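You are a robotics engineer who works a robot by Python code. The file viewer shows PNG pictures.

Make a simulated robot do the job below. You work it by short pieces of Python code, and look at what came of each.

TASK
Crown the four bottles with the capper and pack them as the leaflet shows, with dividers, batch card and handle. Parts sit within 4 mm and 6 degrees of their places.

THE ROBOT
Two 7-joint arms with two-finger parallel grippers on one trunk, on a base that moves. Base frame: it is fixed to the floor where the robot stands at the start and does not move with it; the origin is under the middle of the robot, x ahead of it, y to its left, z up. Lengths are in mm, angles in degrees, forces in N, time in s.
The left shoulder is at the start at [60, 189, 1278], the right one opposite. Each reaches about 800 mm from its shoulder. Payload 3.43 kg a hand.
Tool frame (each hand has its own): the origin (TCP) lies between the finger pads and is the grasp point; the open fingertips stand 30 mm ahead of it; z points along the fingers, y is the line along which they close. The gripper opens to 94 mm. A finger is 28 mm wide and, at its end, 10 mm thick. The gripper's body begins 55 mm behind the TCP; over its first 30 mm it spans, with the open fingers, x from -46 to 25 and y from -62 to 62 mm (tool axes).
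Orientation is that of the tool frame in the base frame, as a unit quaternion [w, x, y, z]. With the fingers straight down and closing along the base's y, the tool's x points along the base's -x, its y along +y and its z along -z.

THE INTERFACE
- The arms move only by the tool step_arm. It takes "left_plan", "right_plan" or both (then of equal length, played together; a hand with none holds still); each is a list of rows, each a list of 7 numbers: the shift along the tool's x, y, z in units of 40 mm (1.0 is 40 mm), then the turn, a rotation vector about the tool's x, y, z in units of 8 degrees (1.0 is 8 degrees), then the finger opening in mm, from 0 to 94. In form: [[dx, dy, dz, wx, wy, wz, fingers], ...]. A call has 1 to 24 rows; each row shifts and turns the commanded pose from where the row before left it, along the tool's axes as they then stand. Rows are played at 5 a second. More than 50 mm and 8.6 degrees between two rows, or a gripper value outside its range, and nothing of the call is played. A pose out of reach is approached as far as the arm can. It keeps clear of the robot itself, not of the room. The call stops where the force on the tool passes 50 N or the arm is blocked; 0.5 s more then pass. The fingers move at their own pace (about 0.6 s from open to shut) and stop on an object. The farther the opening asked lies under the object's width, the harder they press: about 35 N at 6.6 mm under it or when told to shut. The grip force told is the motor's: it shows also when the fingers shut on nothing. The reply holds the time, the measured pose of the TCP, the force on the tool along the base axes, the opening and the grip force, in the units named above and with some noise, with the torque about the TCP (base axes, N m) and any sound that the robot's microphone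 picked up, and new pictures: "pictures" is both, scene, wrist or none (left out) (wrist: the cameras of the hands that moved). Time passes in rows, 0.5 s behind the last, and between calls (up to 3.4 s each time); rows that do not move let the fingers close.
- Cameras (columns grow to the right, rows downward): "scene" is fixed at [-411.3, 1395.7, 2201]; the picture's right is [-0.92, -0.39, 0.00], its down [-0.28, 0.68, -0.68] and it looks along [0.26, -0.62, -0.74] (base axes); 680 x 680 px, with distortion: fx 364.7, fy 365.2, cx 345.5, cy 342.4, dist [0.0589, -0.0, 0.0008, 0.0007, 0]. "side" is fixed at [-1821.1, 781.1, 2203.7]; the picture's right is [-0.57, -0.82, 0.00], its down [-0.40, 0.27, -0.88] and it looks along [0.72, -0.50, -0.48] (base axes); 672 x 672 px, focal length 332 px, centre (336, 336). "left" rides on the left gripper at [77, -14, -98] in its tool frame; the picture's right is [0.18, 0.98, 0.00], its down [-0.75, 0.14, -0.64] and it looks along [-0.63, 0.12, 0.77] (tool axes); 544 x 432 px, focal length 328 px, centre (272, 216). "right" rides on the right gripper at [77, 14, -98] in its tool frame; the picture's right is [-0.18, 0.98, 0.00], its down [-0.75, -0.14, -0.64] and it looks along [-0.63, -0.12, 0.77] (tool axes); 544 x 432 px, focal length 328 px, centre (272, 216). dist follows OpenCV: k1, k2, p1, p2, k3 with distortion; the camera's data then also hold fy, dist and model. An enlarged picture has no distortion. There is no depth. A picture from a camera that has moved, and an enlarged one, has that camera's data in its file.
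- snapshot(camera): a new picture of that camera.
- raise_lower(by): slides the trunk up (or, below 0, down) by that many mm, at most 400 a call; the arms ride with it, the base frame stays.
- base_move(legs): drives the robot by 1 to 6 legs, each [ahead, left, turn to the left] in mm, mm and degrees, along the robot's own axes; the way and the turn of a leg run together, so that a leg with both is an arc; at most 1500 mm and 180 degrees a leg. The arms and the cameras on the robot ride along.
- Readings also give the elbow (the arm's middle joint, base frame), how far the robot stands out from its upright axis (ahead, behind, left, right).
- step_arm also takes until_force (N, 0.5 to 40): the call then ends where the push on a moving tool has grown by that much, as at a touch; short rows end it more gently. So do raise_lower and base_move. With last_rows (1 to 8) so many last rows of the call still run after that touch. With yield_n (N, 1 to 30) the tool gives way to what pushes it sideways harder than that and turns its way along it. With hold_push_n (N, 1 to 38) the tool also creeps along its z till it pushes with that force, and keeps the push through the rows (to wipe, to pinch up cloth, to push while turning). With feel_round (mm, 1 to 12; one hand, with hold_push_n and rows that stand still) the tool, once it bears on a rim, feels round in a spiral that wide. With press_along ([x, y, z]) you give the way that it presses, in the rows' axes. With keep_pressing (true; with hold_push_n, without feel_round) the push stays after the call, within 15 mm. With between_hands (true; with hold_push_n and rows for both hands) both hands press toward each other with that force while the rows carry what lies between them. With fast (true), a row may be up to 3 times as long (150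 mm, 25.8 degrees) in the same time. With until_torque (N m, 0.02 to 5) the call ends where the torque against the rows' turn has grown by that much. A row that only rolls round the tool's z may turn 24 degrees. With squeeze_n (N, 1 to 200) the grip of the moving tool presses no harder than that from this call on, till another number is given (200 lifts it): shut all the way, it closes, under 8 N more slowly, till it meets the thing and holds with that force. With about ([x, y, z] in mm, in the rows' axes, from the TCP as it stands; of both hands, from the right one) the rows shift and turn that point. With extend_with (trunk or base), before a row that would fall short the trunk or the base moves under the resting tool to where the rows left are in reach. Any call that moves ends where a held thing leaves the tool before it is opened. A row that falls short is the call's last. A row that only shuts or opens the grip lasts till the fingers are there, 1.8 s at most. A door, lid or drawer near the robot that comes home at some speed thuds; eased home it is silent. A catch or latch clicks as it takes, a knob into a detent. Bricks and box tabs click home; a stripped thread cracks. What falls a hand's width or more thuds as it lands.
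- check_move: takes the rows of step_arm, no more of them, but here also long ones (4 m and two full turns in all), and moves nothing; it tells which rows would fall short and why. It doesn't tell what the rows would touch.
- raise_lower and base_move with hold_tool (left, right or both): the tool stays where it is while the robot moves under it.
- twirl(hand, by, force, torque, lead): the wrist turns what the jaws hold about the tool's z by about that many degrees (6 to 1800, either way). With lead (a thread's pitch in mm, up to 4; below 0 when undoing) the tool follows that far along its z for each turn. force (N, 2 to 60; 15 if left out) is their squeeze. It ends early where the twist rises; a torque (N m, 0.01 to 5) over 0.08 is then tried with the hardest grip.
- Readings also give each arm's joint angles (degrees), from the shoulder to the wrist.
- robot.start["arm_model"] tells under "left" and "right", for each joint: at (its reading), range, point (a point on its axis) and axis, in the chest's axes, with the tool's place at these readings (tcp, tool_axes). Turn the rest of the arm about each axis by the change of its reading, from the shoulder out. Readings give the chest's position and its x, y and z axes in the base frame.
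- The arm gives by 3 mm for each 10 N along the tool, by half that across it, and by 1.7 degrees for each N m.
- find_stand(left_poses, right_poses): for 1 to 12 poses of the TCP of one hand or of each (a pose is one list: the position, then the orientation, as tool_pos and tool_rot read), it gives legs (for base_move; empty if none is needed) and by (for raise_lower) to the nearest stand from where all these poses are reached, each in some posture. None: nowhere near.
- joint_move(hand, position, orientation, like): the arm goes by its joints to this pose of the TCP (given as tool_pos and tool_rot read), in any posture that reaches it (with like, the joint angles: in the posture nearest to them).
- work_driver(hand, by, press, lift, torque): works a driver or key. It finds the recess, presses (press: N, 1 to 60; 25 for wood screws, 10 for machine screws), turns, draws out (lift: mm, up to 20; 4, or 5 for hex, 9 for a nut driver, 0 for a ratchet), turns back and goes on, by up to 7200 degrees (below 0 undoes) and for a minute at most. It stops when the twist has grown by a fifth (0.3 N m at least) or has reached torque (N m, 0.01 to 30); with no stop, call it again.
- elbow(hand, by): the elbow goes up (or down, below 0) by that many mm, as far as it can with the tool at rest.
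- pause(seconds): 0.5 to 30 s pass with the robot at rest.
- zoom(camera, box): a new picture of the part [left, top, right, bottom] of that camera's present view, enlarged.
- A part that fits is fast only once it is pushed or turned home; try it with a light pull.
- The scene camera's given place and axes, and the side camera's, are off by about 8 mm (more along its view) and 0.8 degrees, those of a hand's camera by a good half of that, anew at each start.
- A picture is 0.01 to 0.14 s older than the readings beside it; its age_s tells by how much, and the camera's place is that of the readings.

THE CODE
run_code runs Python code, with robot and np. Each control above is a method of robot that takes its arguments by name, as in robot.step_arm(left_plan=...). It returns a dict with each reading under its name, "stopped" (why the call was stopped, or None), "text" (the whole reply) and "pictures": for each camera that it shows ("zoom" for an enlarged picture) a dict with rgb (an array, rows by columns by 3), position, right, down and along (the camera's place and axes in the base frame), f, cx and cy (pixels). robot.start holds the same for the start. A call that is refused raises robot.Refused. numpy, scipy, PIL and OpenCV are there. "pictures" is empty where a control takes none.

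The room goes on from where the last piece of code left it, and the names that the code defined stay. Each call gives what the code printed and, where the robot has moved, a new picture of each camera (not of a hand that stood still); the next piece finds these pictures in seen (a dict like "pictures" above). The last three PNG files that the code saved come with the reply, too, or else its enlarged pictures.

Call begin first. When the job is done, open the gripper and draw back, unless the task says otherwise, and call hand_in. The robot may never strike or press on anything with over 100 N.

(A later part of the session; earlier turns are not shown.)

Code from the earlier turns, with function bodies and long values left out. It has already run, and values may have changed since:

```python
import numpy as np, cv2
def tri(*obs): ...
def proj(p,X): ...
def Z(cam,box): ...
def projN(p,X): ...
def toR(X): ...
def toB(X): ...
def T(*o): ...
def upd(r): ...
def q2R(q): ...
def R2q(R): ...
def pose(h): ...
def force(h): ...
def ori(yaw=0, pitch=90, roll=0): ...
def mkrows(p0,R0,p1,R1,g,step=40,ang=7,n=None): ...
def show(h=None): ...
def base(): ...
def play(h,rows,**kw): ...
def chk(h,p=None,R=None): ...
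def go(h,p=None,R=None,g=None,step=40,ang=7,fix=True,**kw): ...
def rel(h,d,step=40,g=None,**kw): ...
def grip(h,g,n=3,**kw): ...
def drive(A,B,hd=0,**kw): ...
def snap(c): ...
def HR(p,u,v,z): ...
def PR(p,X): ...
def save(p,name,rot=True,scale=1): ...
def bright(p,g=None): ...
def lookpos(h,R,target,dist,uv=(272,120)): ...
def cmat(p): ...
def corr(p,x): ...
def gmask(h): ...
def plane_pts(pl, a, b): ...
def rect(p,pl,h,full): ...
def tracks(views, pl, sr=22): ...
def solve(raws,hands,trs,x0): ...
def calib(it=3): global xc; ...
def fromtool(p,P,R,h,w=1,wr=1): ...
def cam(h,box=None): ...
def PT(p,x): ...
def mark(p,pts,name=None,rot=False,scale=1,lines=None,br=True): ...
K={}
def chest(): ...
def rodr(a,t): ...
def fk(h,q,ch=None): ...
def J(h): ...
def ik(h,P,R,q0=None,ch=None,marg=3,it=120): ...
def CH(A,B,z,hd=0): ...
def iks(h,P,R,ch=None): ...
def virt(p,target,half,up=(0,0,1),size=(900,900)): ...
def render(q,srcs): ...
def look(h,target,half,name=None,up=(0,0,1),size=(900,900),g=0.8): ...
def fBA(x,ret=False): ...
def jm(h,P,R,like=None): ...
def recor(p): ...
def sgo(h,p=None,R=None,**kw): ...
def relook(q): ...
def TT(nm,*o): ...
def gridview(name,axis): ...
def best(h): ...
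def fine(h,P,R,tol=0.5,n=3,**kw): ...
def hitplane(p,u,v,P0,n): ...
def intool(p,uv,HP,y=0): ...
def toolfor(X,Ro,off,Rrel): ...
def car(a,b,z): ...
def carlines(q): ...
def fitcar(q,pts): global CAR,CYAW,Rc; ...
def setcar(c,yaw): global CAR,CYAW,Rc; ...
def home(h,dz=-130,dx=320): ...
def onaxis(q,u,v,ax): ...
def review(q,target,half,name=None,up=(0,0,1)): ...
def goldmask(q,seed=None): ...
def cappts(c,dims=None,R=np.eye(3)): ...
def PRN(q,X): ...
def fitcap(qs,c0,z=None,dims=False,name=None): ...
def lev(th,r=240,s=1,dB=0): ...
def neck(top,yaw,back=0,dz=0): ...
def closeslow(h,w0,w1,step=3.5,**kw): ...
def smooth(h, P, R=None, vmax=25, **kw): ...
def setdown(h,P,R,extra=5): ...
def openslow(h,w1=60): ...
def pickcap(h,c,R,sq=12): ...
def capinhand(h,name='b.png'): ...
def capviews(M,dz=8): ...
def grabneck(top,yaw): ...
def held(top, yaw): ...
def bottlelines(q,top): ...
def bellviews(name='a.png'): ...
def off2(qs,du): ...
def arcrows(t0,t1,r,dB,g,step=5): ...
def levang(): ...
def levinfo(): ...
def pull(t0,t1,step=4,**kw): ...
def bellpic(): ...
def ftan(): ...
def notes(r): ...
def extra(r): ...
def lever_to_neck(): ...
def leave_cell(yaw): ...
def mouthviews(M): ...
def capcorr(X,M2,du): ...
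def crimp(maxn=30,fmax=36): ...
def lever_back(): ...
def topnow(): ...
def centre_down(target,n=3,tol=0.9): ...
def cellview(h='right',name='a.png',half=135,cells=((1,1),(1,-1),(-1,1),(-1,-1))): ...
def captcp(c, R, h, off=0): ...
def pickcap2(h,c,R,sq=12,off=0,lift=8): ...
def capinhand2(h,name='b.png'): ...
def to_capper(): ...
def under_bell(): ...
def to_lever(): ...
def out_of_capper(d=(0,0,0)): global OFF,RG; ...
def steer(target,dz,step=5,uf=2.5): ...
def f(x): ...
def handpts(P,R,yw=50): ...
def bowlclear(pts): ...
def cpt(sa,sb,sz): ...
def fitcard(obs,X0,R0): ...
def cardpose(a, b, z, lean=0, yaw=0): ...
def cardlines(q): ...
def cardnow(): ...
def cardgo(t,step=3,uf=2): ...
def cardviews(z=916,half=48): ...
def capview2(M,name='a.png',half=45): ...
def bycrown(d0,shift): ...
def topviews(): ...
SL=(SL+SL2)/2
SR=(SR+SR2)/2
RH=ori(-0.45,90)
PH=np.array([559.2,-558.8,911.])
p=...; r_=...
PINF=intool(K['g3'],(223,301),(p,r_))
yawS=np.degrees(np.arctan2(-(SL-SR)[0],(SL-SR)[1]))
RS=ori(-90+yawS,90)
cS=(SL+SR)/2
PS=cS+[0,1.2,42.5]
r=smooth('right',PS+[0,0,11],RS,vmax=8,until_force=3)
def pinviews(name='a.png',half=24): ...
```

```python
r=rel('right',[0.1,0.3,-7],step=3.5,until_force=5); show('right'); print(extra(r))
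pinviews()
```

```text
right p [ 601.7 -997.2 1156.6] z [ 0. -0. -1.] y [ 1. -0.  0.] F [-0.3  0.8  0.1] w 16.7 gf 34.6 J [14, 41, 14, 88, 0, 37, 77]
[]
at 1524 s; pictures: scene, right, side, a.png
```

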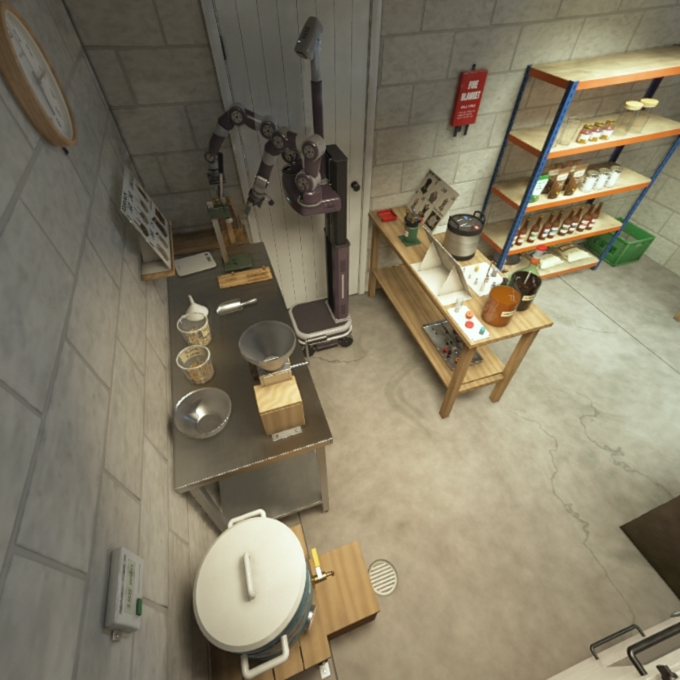

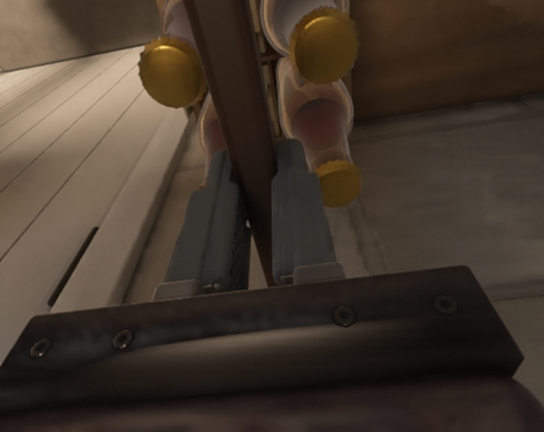

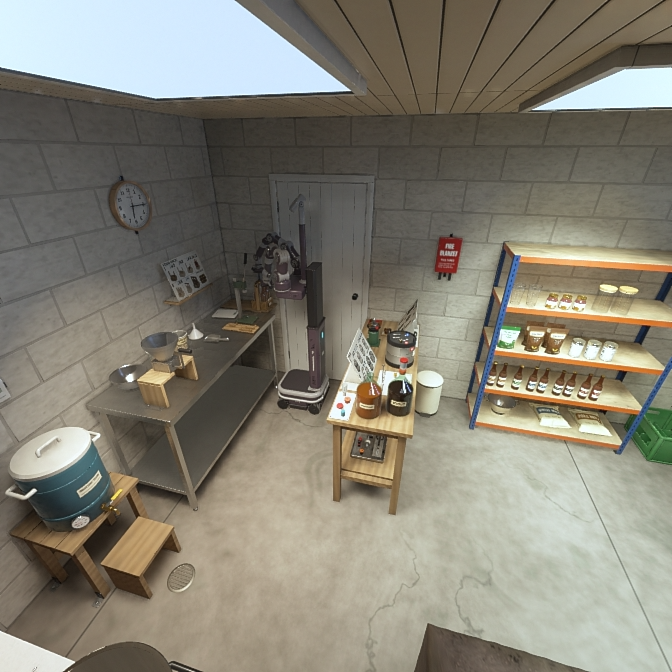

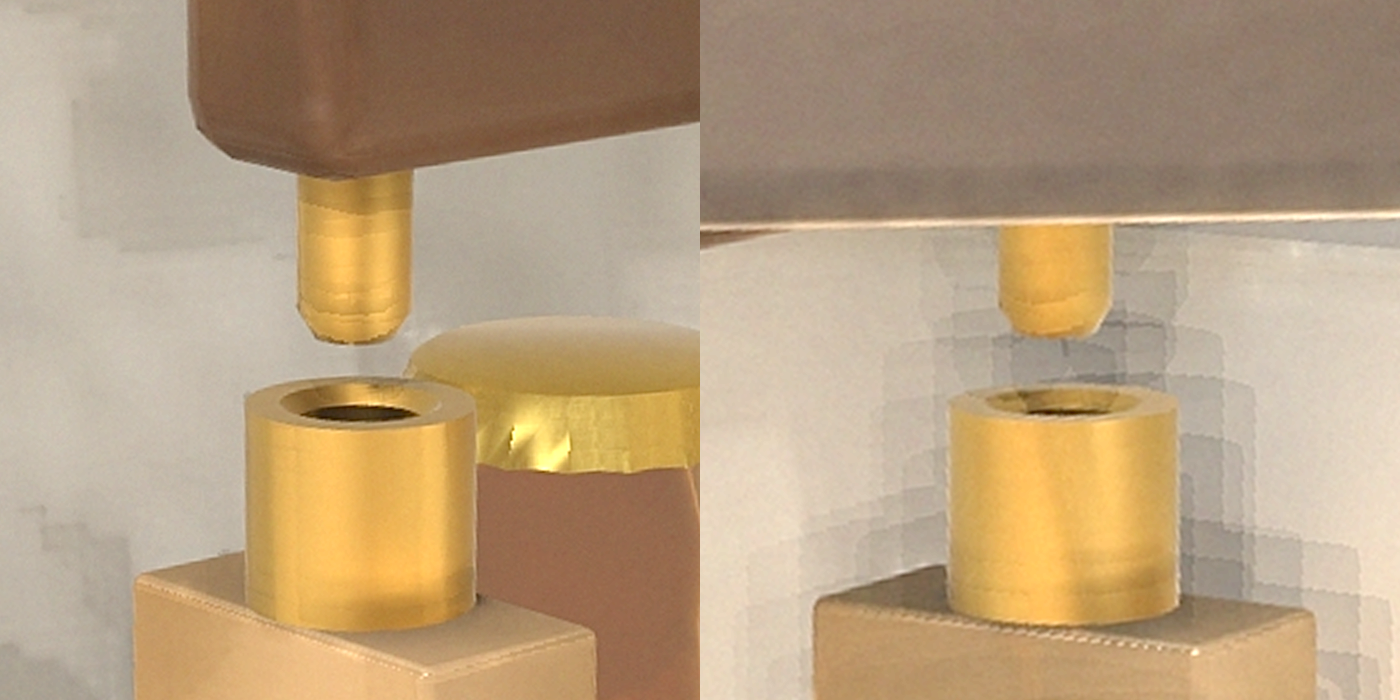

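```python
r=rel('right',[-0.3,-0.2,-9],step=2.5,until_force=4); show('right'); print(extra(r))
pinviews()
```

```text
right p [ 600.4 -997.7 1148.1] z [ 0. -0. -1.] y [ 1. -0.  0.] F [-0.  -1.1  1.4] w 16.7 gf 35.0 J [13, 42, 14, 88, 0, 36, 77]
[]
at 1525 s; pictures: scene, right, side, a.png
```

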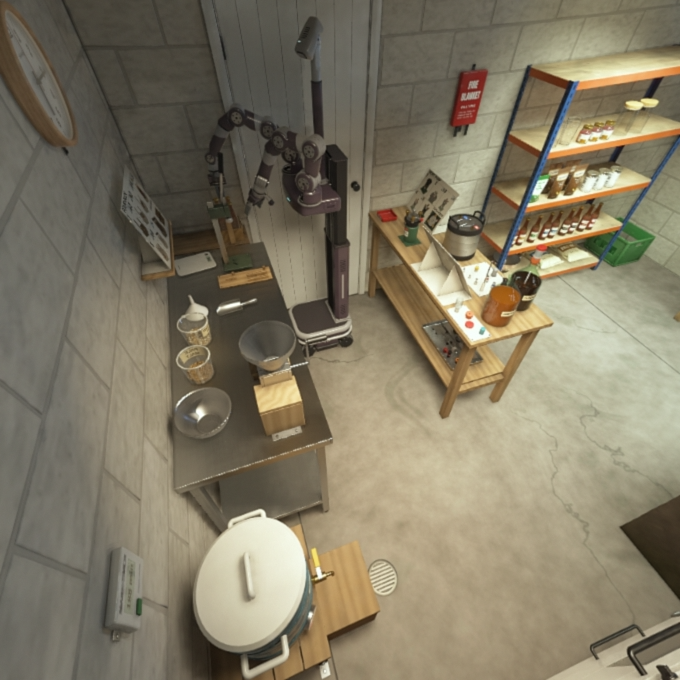

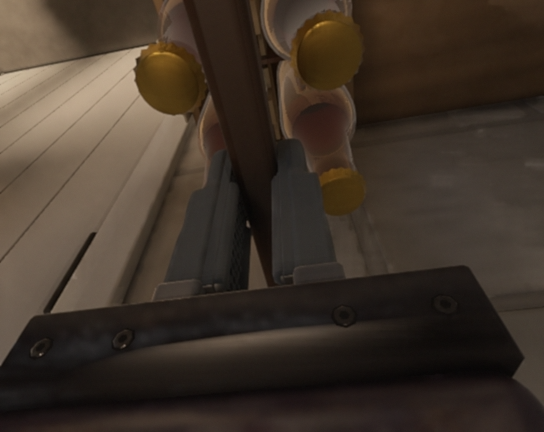

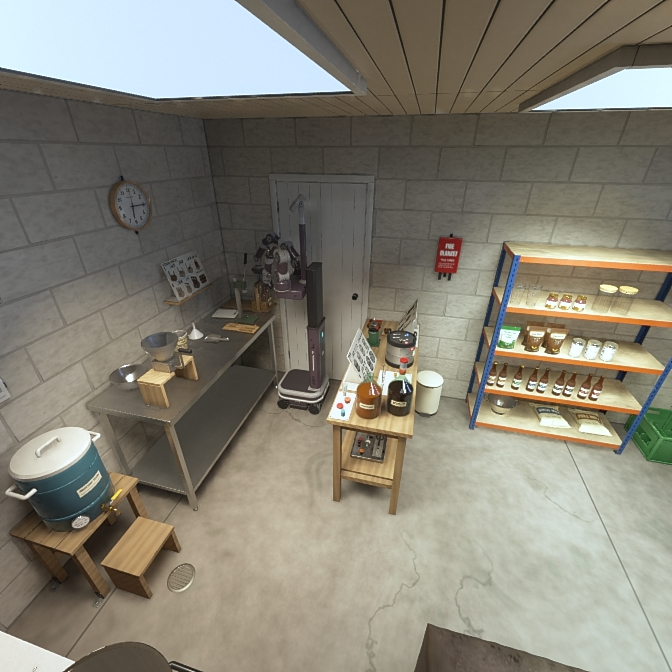

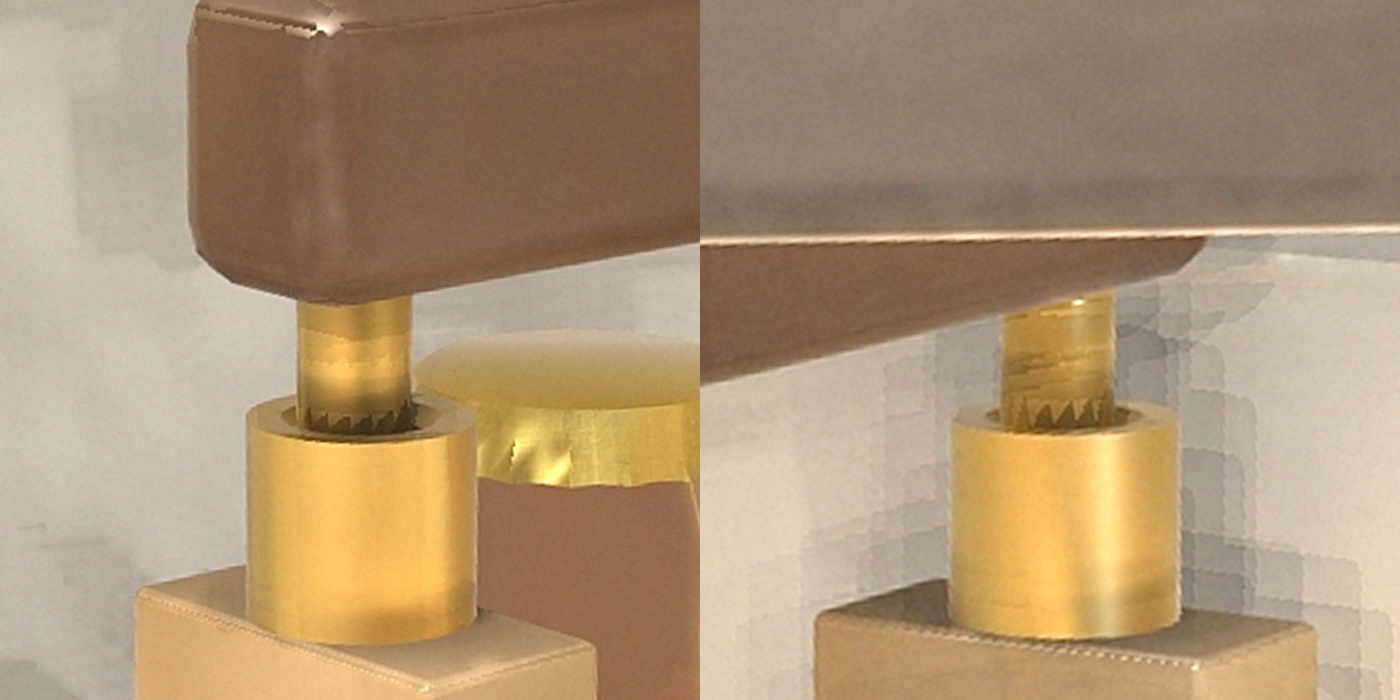

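```python
r=rel('right',[0,-0.3,-12],step=2,until_force=7); show('right'); print(extra(r))
pinviews()
```

```text
>> stopped in row 7 (right hand): the force on the tool changed by as much as was asked; the commanded pose now l | heard: snap
right p [ 601.9 -998.1 1139.7] z [ 0. -0. -1.] y [ 1. -0.  0.] F [-2.2 -3.5 -1.6] w 16.7 gf 35.0 J [13, 43, 15, 87, 0, 35, 77]
['heard: snap', "stopped in row 7 (right hand): the force on the tool changed by as much as was asked; the commanded pose now lies on the row's line, as far along as the tool got"]
at 1527 s; pictures: scene, right, side, a.png
```

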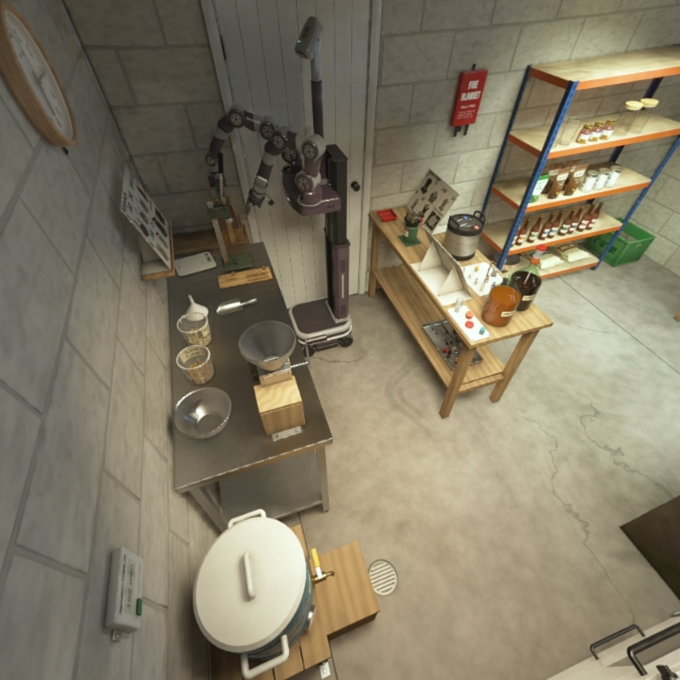

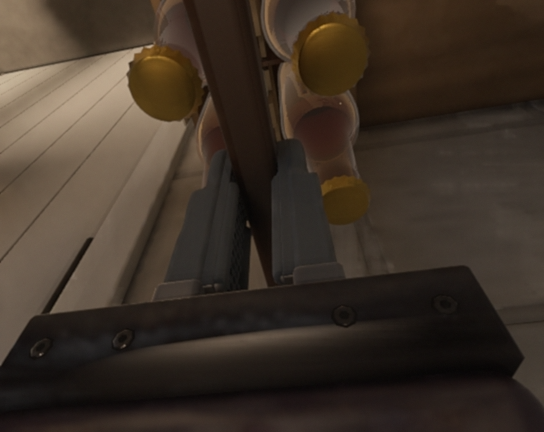

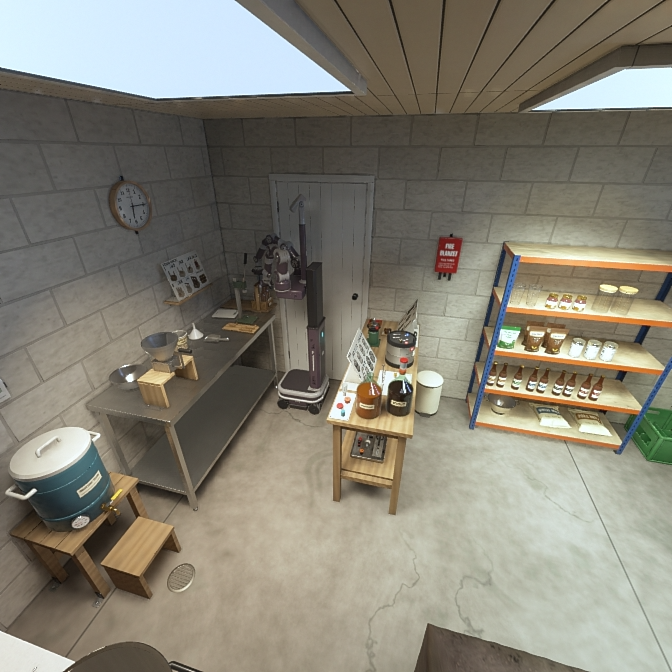

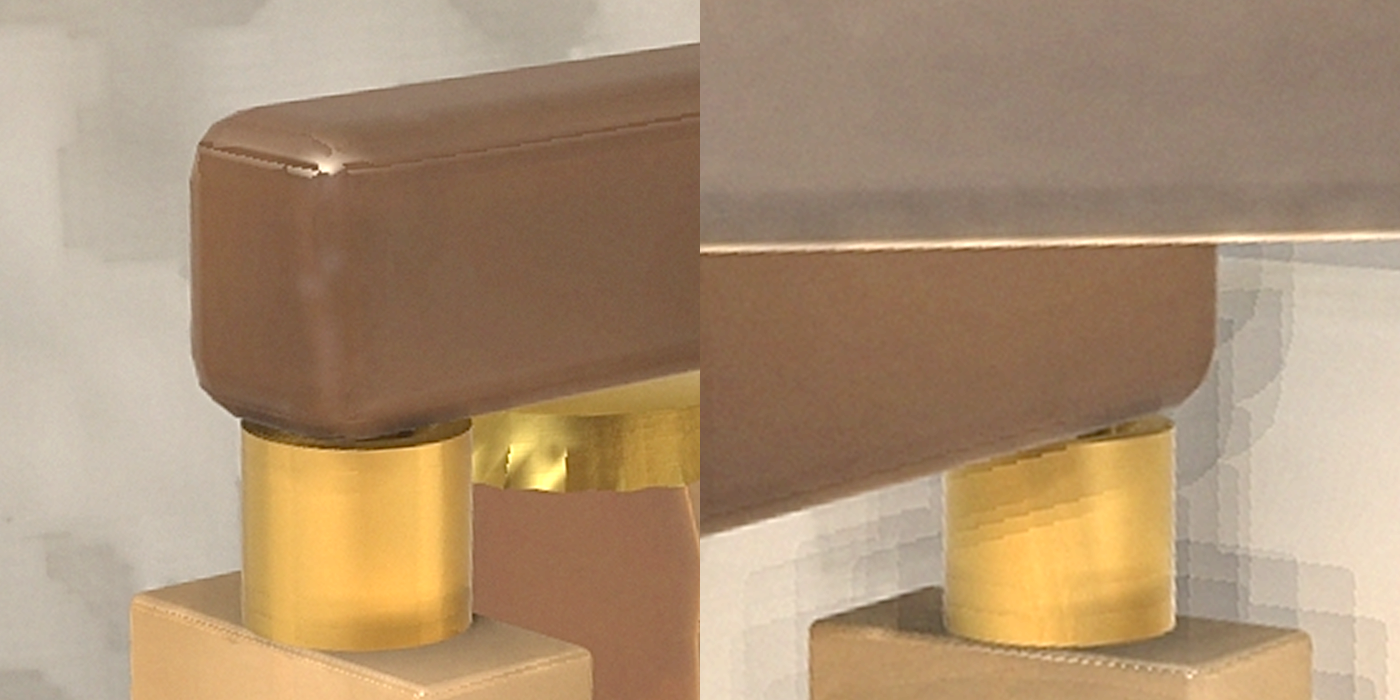

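```python
r=rel('right',[-0.4,-0.6,0],step=2); show('right')
r=rel('right',[0,0,-6],step=1,until_force=14); show('right'); print(extra(r))
pinviews('a.png')
r=upd(robot.pause(seconds=0.6)); show('right')
```

```text
right p [ 601.9 -998.1 1139.7] z [ 0. -0. -1.] y [ 1. -0.  0.] F [-2.2 -4.7 -1.3] w 16.7 gf 34.6 J [13, 43, 15, 87, 0, 35, 77]
right p [ 601.8 -998.1 1139.7] z [ 0. -0. -1.] y [ 1. -0.  0.] F [ 0.3 -2.  11.3] w 16.7 gf 35.0 J [14, 43, 15, 87, 0, 35, 77]
[]
right p [ 601.8 -998.1 1139.7] z [ 0. -0. -1.] y [ 1. -0.  0.] F [-0.6 -2.6 11.5] w 16.7 gf 34.7 J [14, 43, 15, 87, 0, 35, 77]
at 1529 s; pictures: scene, side, a.png
```

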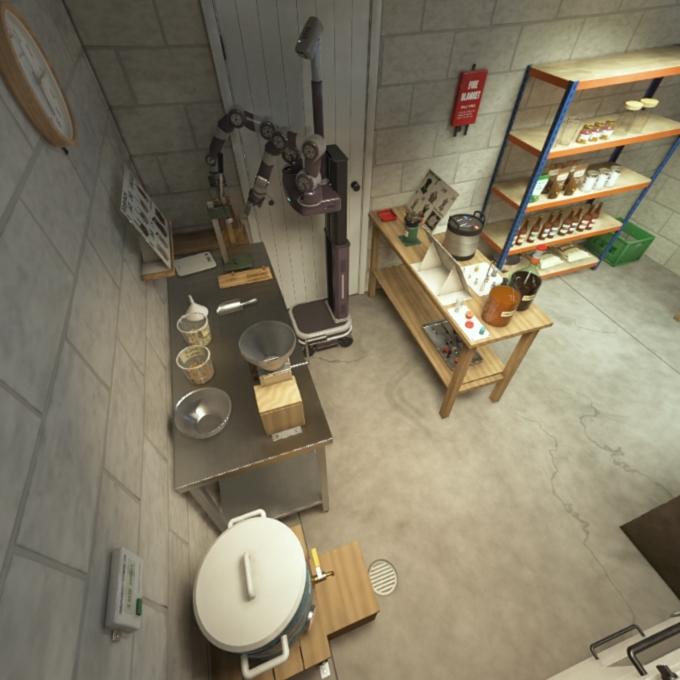

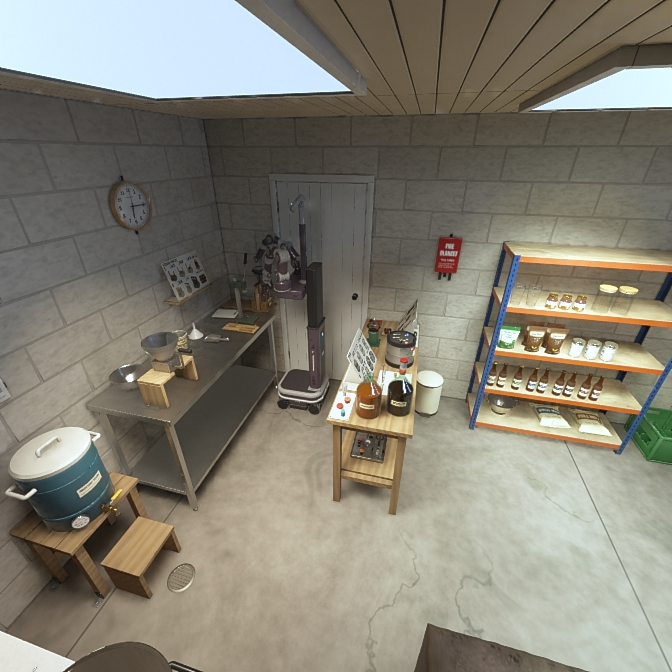

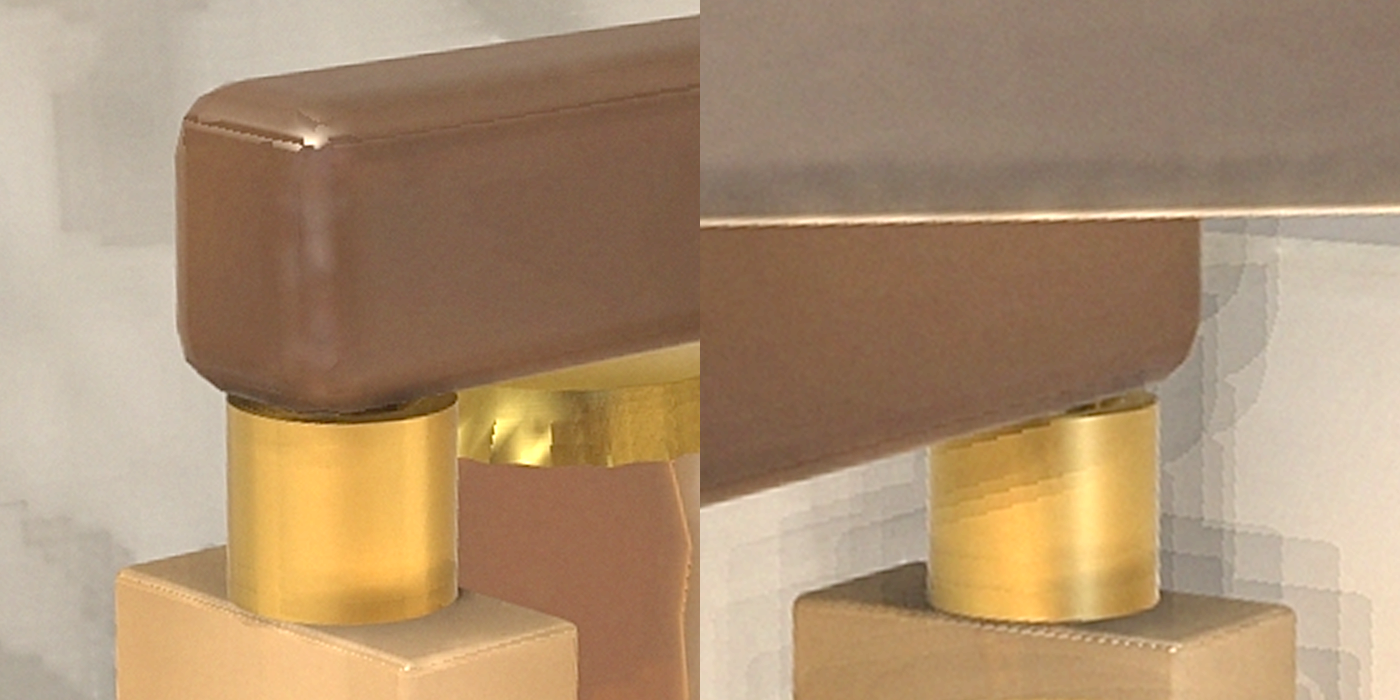

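```python
r=rel('right',[0,0,4],step=2); show('right')
r=rel('right',[0,0,3.5],step=1,until_force=7); print(extra(r))
r=upd(robot.pause(seconds=0.6)); show('right')
pinviews('a.png')
```

```text
right p [ 601.8 -998.1 1139.7] z [ 0. -0. -1.] y [ 1. -0.  0.] F [-0.2 -2.4  4.5] w 16.7 gf 35.4 J [13, 43, 15, 87, 0, 35, 77]
[]
right p [ 601.8 -998.1 1139.7] z [ 0. -0. -1.] y [ 1. -0.  0.] F [ 0.6 -4.2 -4.6] w 16.7 gf 35.0 J [13, 42, 15, 88, 0, 35, 77]
at 1531 s; pictures: scene, side, a.png
```

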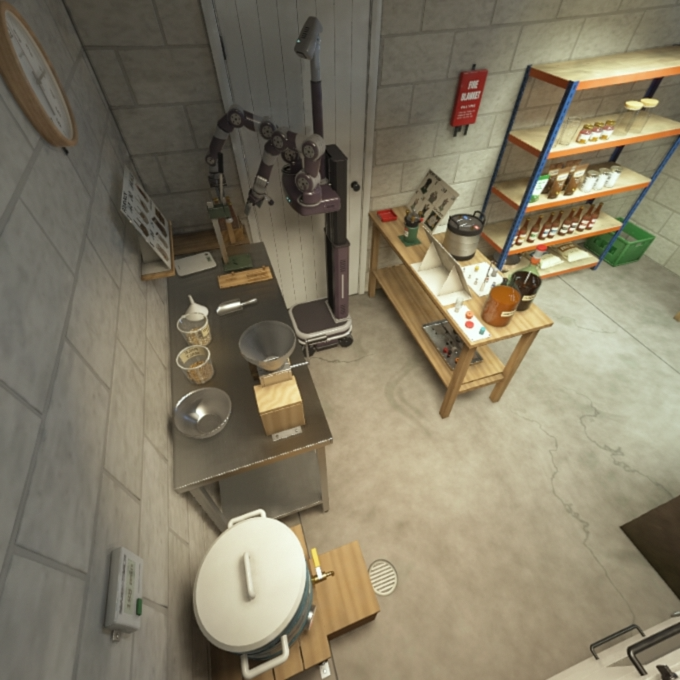

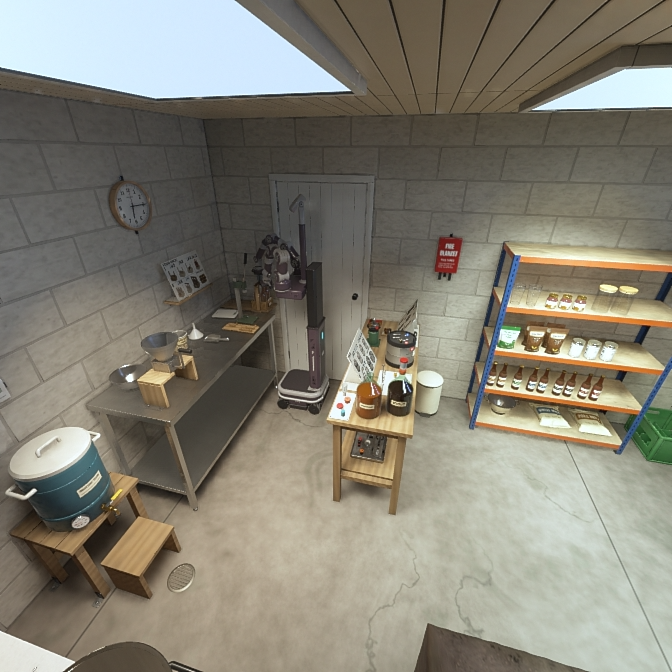

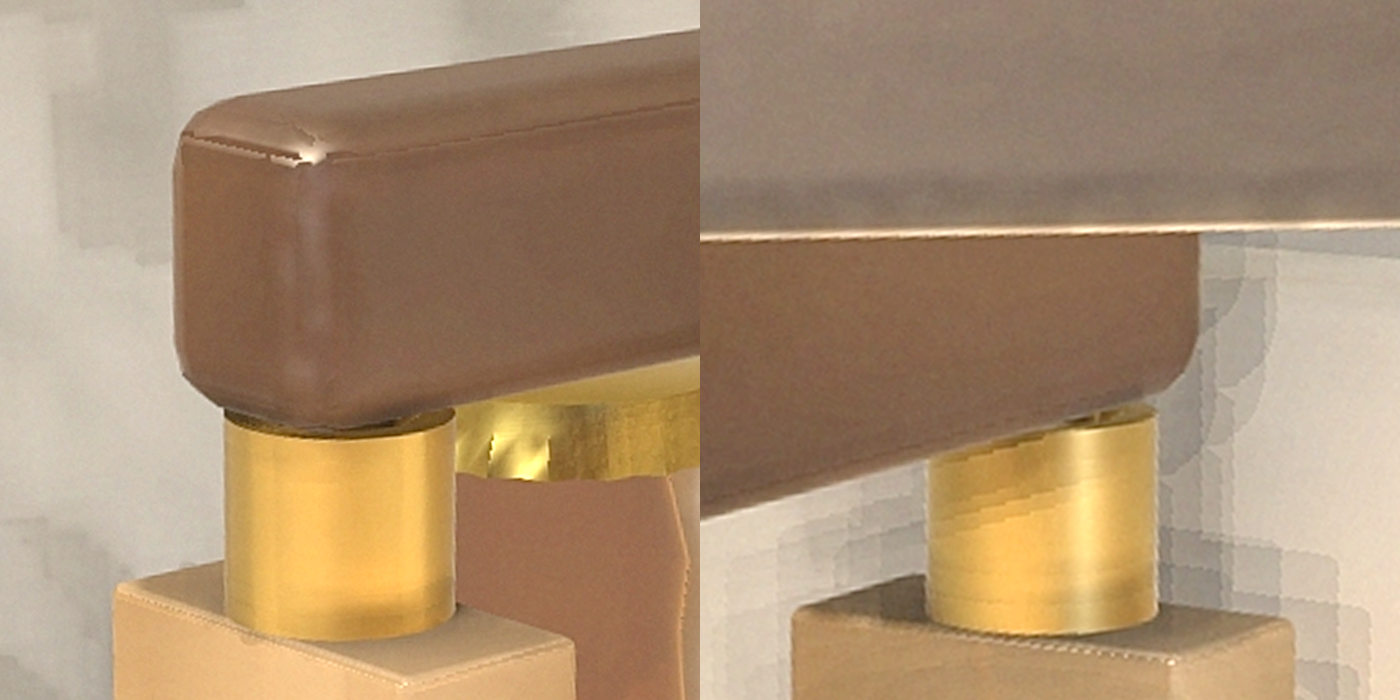

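```python
r=rel('right',[0,-0.8,-2],step=2); show('right')
r=openslow('right',40); show('right'); print(extra(r))
r=rel('right',[0,0,30],step=10,until_force=5); show('right'); print(extra(r))
if not r['stopped']:
    r=rel('right',[0,0,70],step=25); show('right'); print(extra(r))
q=look('left',[600,-996,1040],150,name='a.png')
```

```text
right p [ 601.8 -998.1 1139.7] z [ 0. -0. -1.] y [ 1. -0.  0.] F [-1.2  1.9 -0.4] w 16.7 gf 34.9 J [14, 43, 15, 87, 0, 35, 76]
right p [ 601.2 -999.  1139.3] z [ 0.  0. -1.] y [ 1. -0.  0.] F [ 0.1 -0.3  0.3] w 39.5 gf 0.1 J [14, 43, 15, 87, 0, 35, 76]
[]
right p [ 599.6 -998.3 1167.7] z [ 0.  0. -1.] y [ 1. -0.  0.] F [-0.1  0.2  0.3] w 39.5 gf 0.1 J [14, 39, 14, 88, 0, 38, 76]
[]
right p [ 598.2 -999.8 1238.8] z [ 0.  0. -1.] y [ 1. -0.  0.] F [ 0.1  0.2 -0.3] w 39.5 gf 0.1 J [14, 33, 10, 90, 0, 47, 76]
[]
at 1537 s; pictures: scene, right, side, a.png
```

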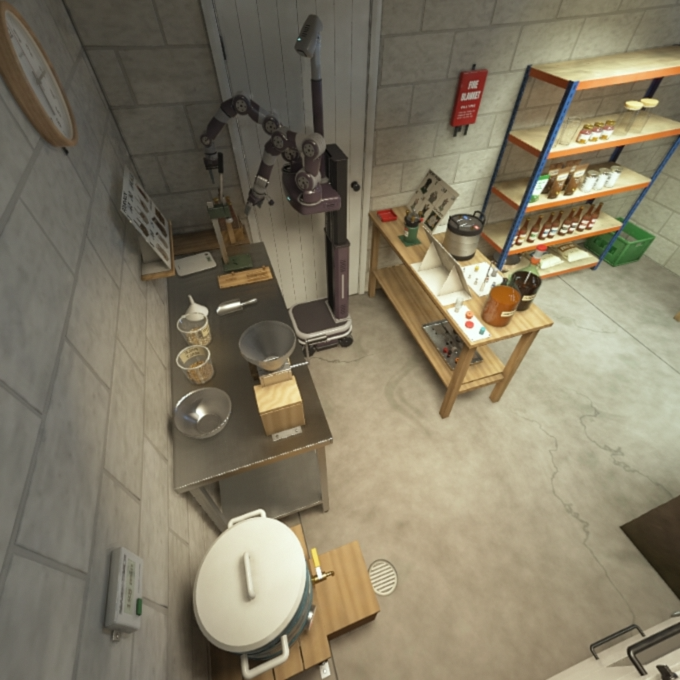

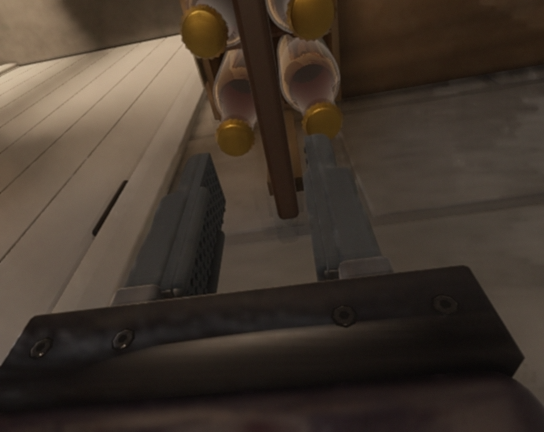

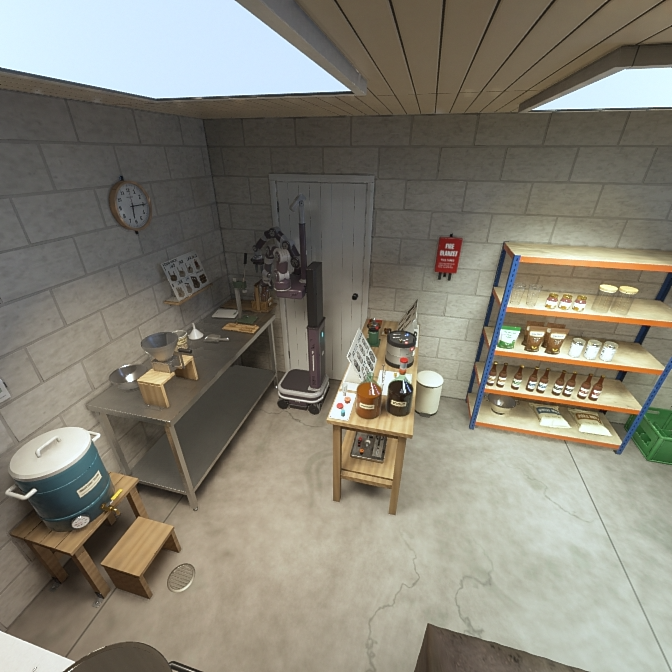

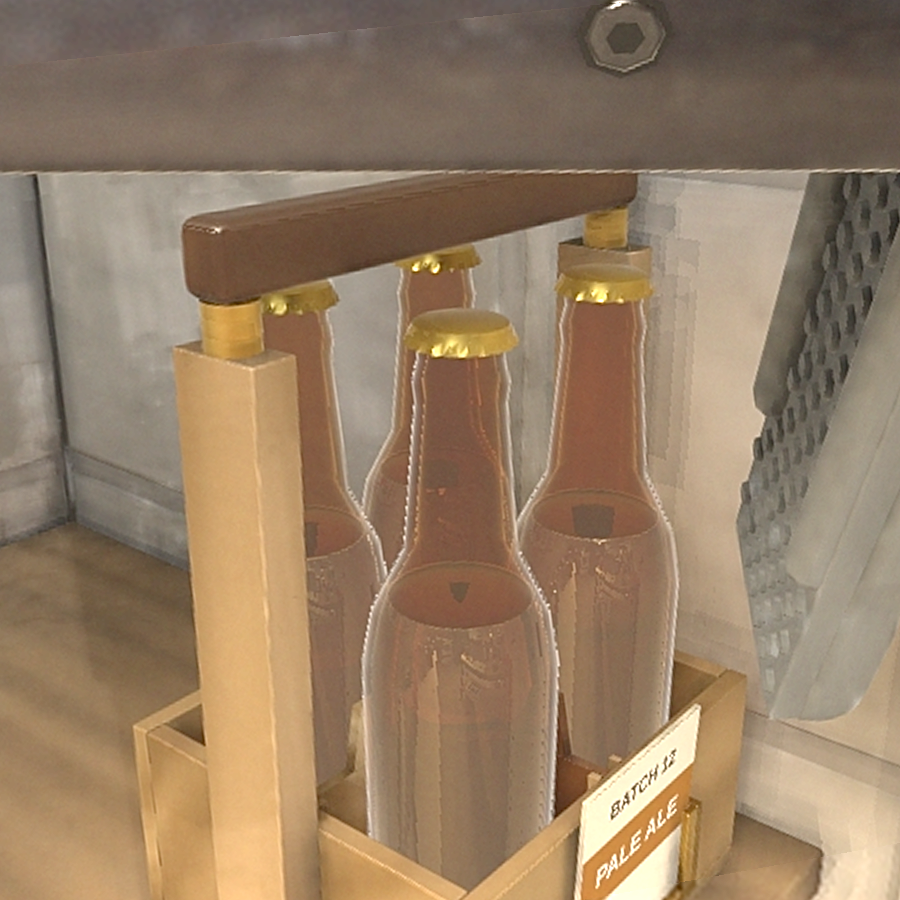

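```python
print(list(K.keys()))
r=sgo('left',[430,-580,1200],ori(-35,75),fix=False); show('left')
print(chk('right',[430,-890,1240],ori(-45,90))['text'])
```

```text
[1, 2, 3, 4, 5, 6, 7, 10, 11, 12, 13, 14, 15, 16, 20, 21, 22, 23, 24, 25, 26, 27, 28, 29, 30, 31, 32, 33, 34, 35, 36, 37, 38, 40, 41, 42, 43, 44, 45, 46, 47, 50, 51, 52, 53, 54, 55, 56, 57, 58, 59, 60, 'c', 'a', 'b', 'h1', 's1', 'cb', 's2', 's3', 'h2', 'c1', 'c2', 'c3', 'c4', 'c5', 'c6', 'c7', 'd1', 'd2', 'leftSL', 'leftSR', 'rightSL', 'rightSR', 'cv', 'leftT', 'rightT', 'L1', 'L2', 'g1', 'g2', 'g3', 'pL', 'pR', 'pr']
left p [ 430.3 -580.3 1201. ] z [ 0.21 -0.16 -0.96] y [ 0.57  0.82 -0.01] F [-0.3  0.1  0. ] w 93.8 gf 0.1 J [-9, 2, 32, 133, 88, 7, -114]
every row is in reach
at 1538 s; pictures: scene, left, side
```

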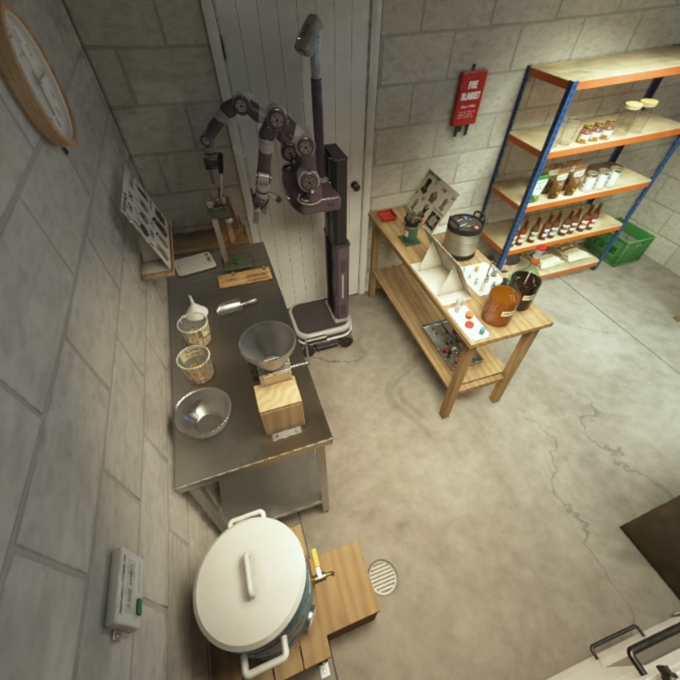

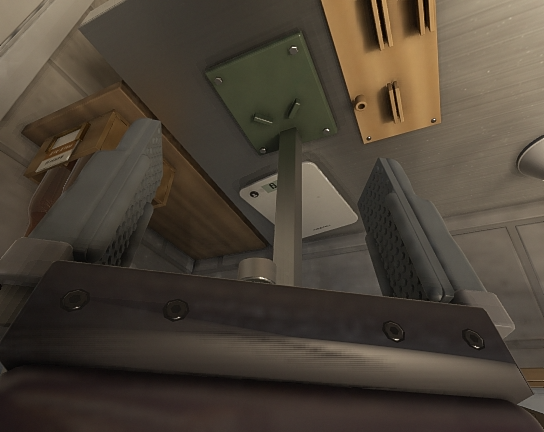

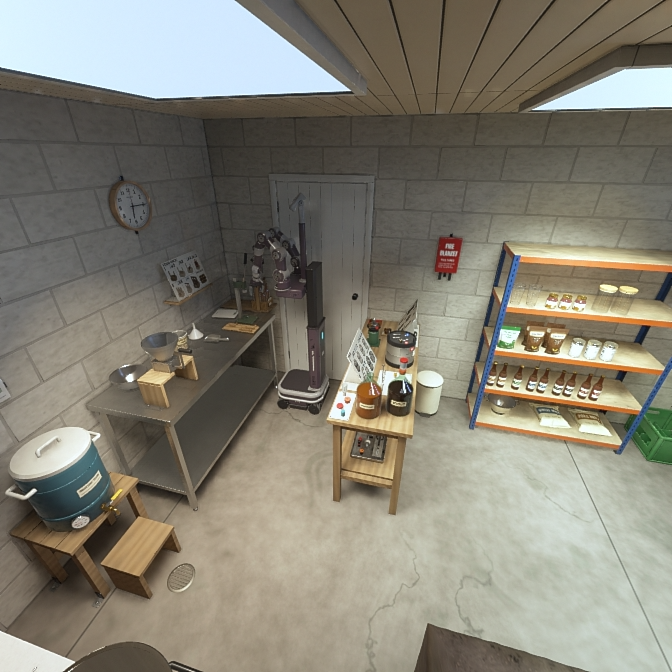

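```python
r=sgo('right',[440,-900,1245],None,fix=False); show('right')
r=sgo('right',[440,-900,1245],ori(-28,62),fix=False,g=80); show('right')
q=look('right',[600,-996,1020],170,name='a.png')
import os,glob
print(sorted(glob.glob('*.png')))
from PIL import Image
def thumbs(keys,w=260):
    ims=[]
    for k in keys:
        a=K[k]['rgb'] if isinstance(K[k],dict) and 'rgb' in K[k] else None
        if a is None: a=np.zeros((10,10,3),np.uint8)
        im=np.array(Image.fromarray(np.asarray(a,np.uint8)).resize((w,w))).copy()
        import cv2; cv2.putText(im,str(k),(5,25),0,0.9,(255,0,0),2); ims.append(im)
    while len(ims)%6: ims.append(np.zeros((w,w,3),np.uint8))
    return np.vstack([np.hstack(ims[i:i+6]) for i in range(0,len(ims),6)])
Image.fromarray(thumbs([1,2,3,4,5,6,7,10,11,12,13,14,15,16,20,21,22,23])).save('b.png')
```

```text
right p [ 439.2 -903.4 1240.7] z [ 0. -0. -1.] y [ 1. -0.  0.] F [-0.6  0.1 -0.4] w 39.5 gf 0.1 J [2, 2, 25, 124, 0, 29, 88]
right p [ 442.8 -894.7 1248.6] z [ 0.42 -0.22 -0.88] y [0.47 0.88 0.  ] F [0.1 0.7 0.4] w 79.8 gf 0.1 J [-13, -17, 43, 131, -86, 18, 123]
['a.png', 'b.png', 'c.png', 'left.png', 'right.png']
at 1543 s; pictures: scene, right, side, a.png, b.png
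```

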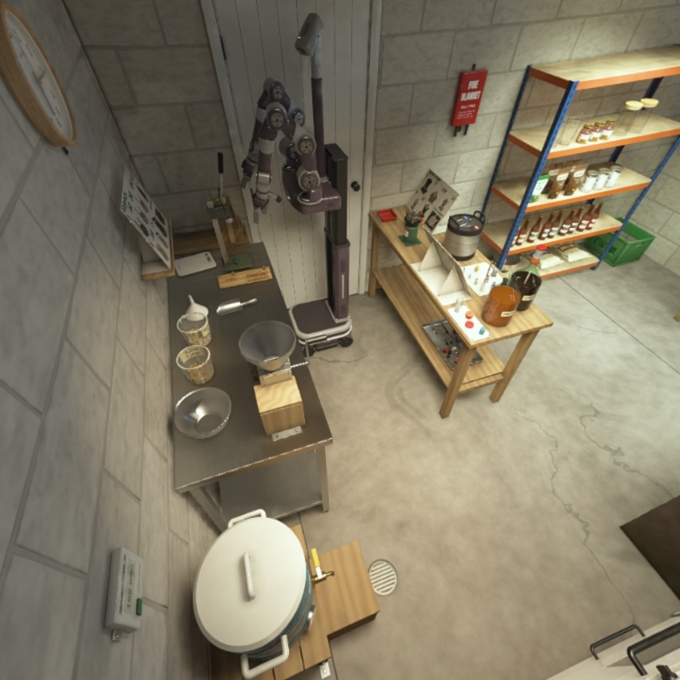

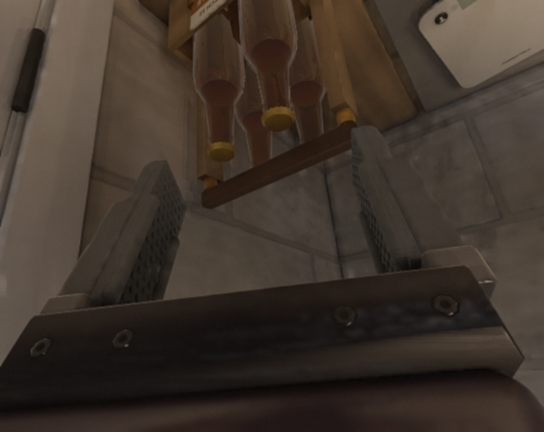

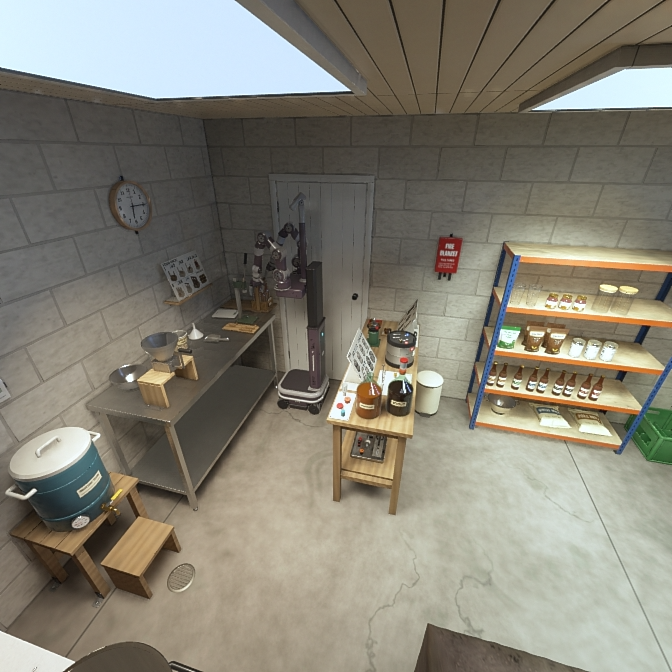

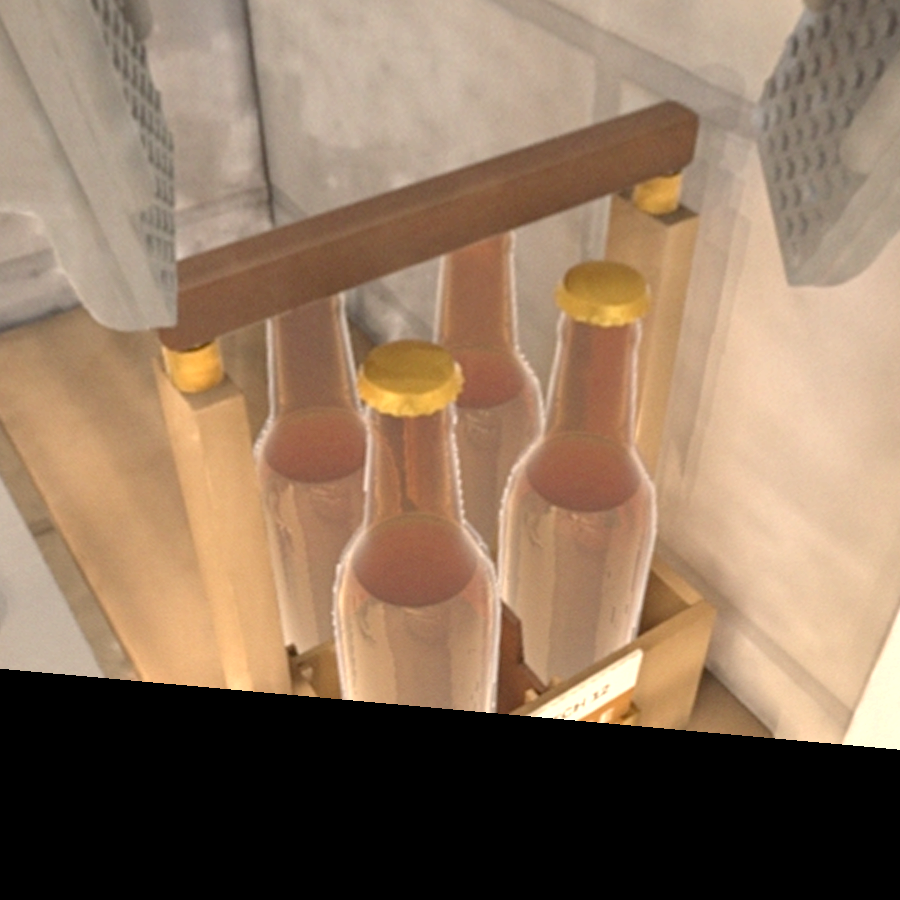

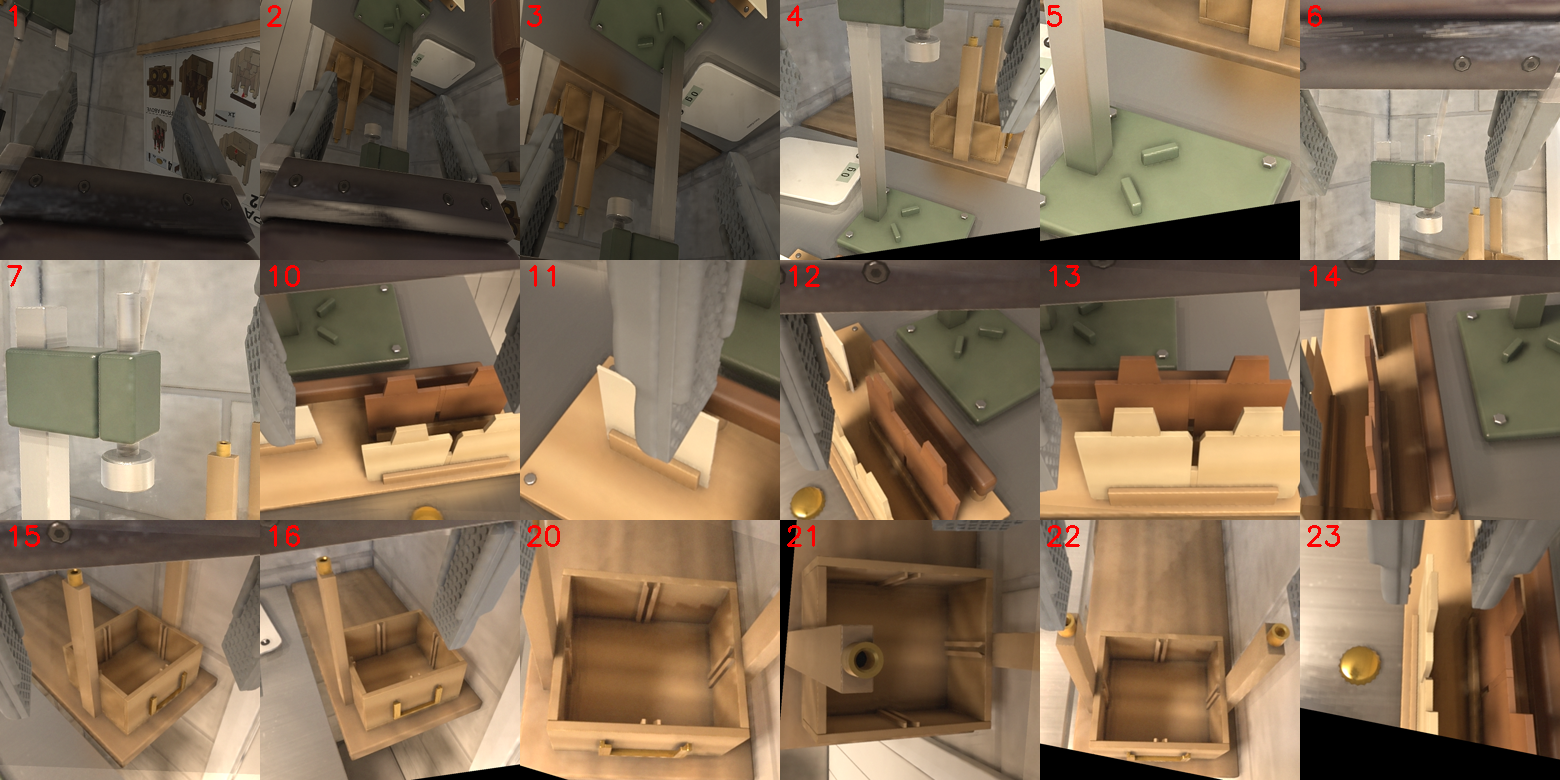

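```python
drive(0,-700); show()
q=look('right',[580,-996,990],190,name='a.png')
z=robot.zoom(camera='side',box=[155,245,215,305])['pictures']['zoom']
Image.fromarray(z['rgb']).resize((900,900)).save('b.png')
```

```text
base [  -5.2  -704.74] -0.10000000000000142 chest z 1384.1 trunk [-956.0, 34.0] t 1544.7
left p [ 317.3 -577.9 1201.9] z [ 0.22 -0.15 -0.96] y [ 0.57  0.82 -0.  ] F [ 1.   1.  -0.3] w 93.8 gf 0.0 J [-9, 1, 33, 132, 89, 7, -114]
right p [ 330.7 -893.  1249.4] z [ 0.42 -0.22 -0.88] y [ 0.47  0.88 -0.  ] F [-0.6  0.8 -0.2] w 79.8 gf 0.0 J [-13, -17, 42, 131, -86, 18, 123]
at 1545 s; pictures: scene, right, left, side, a.png, b.png
```

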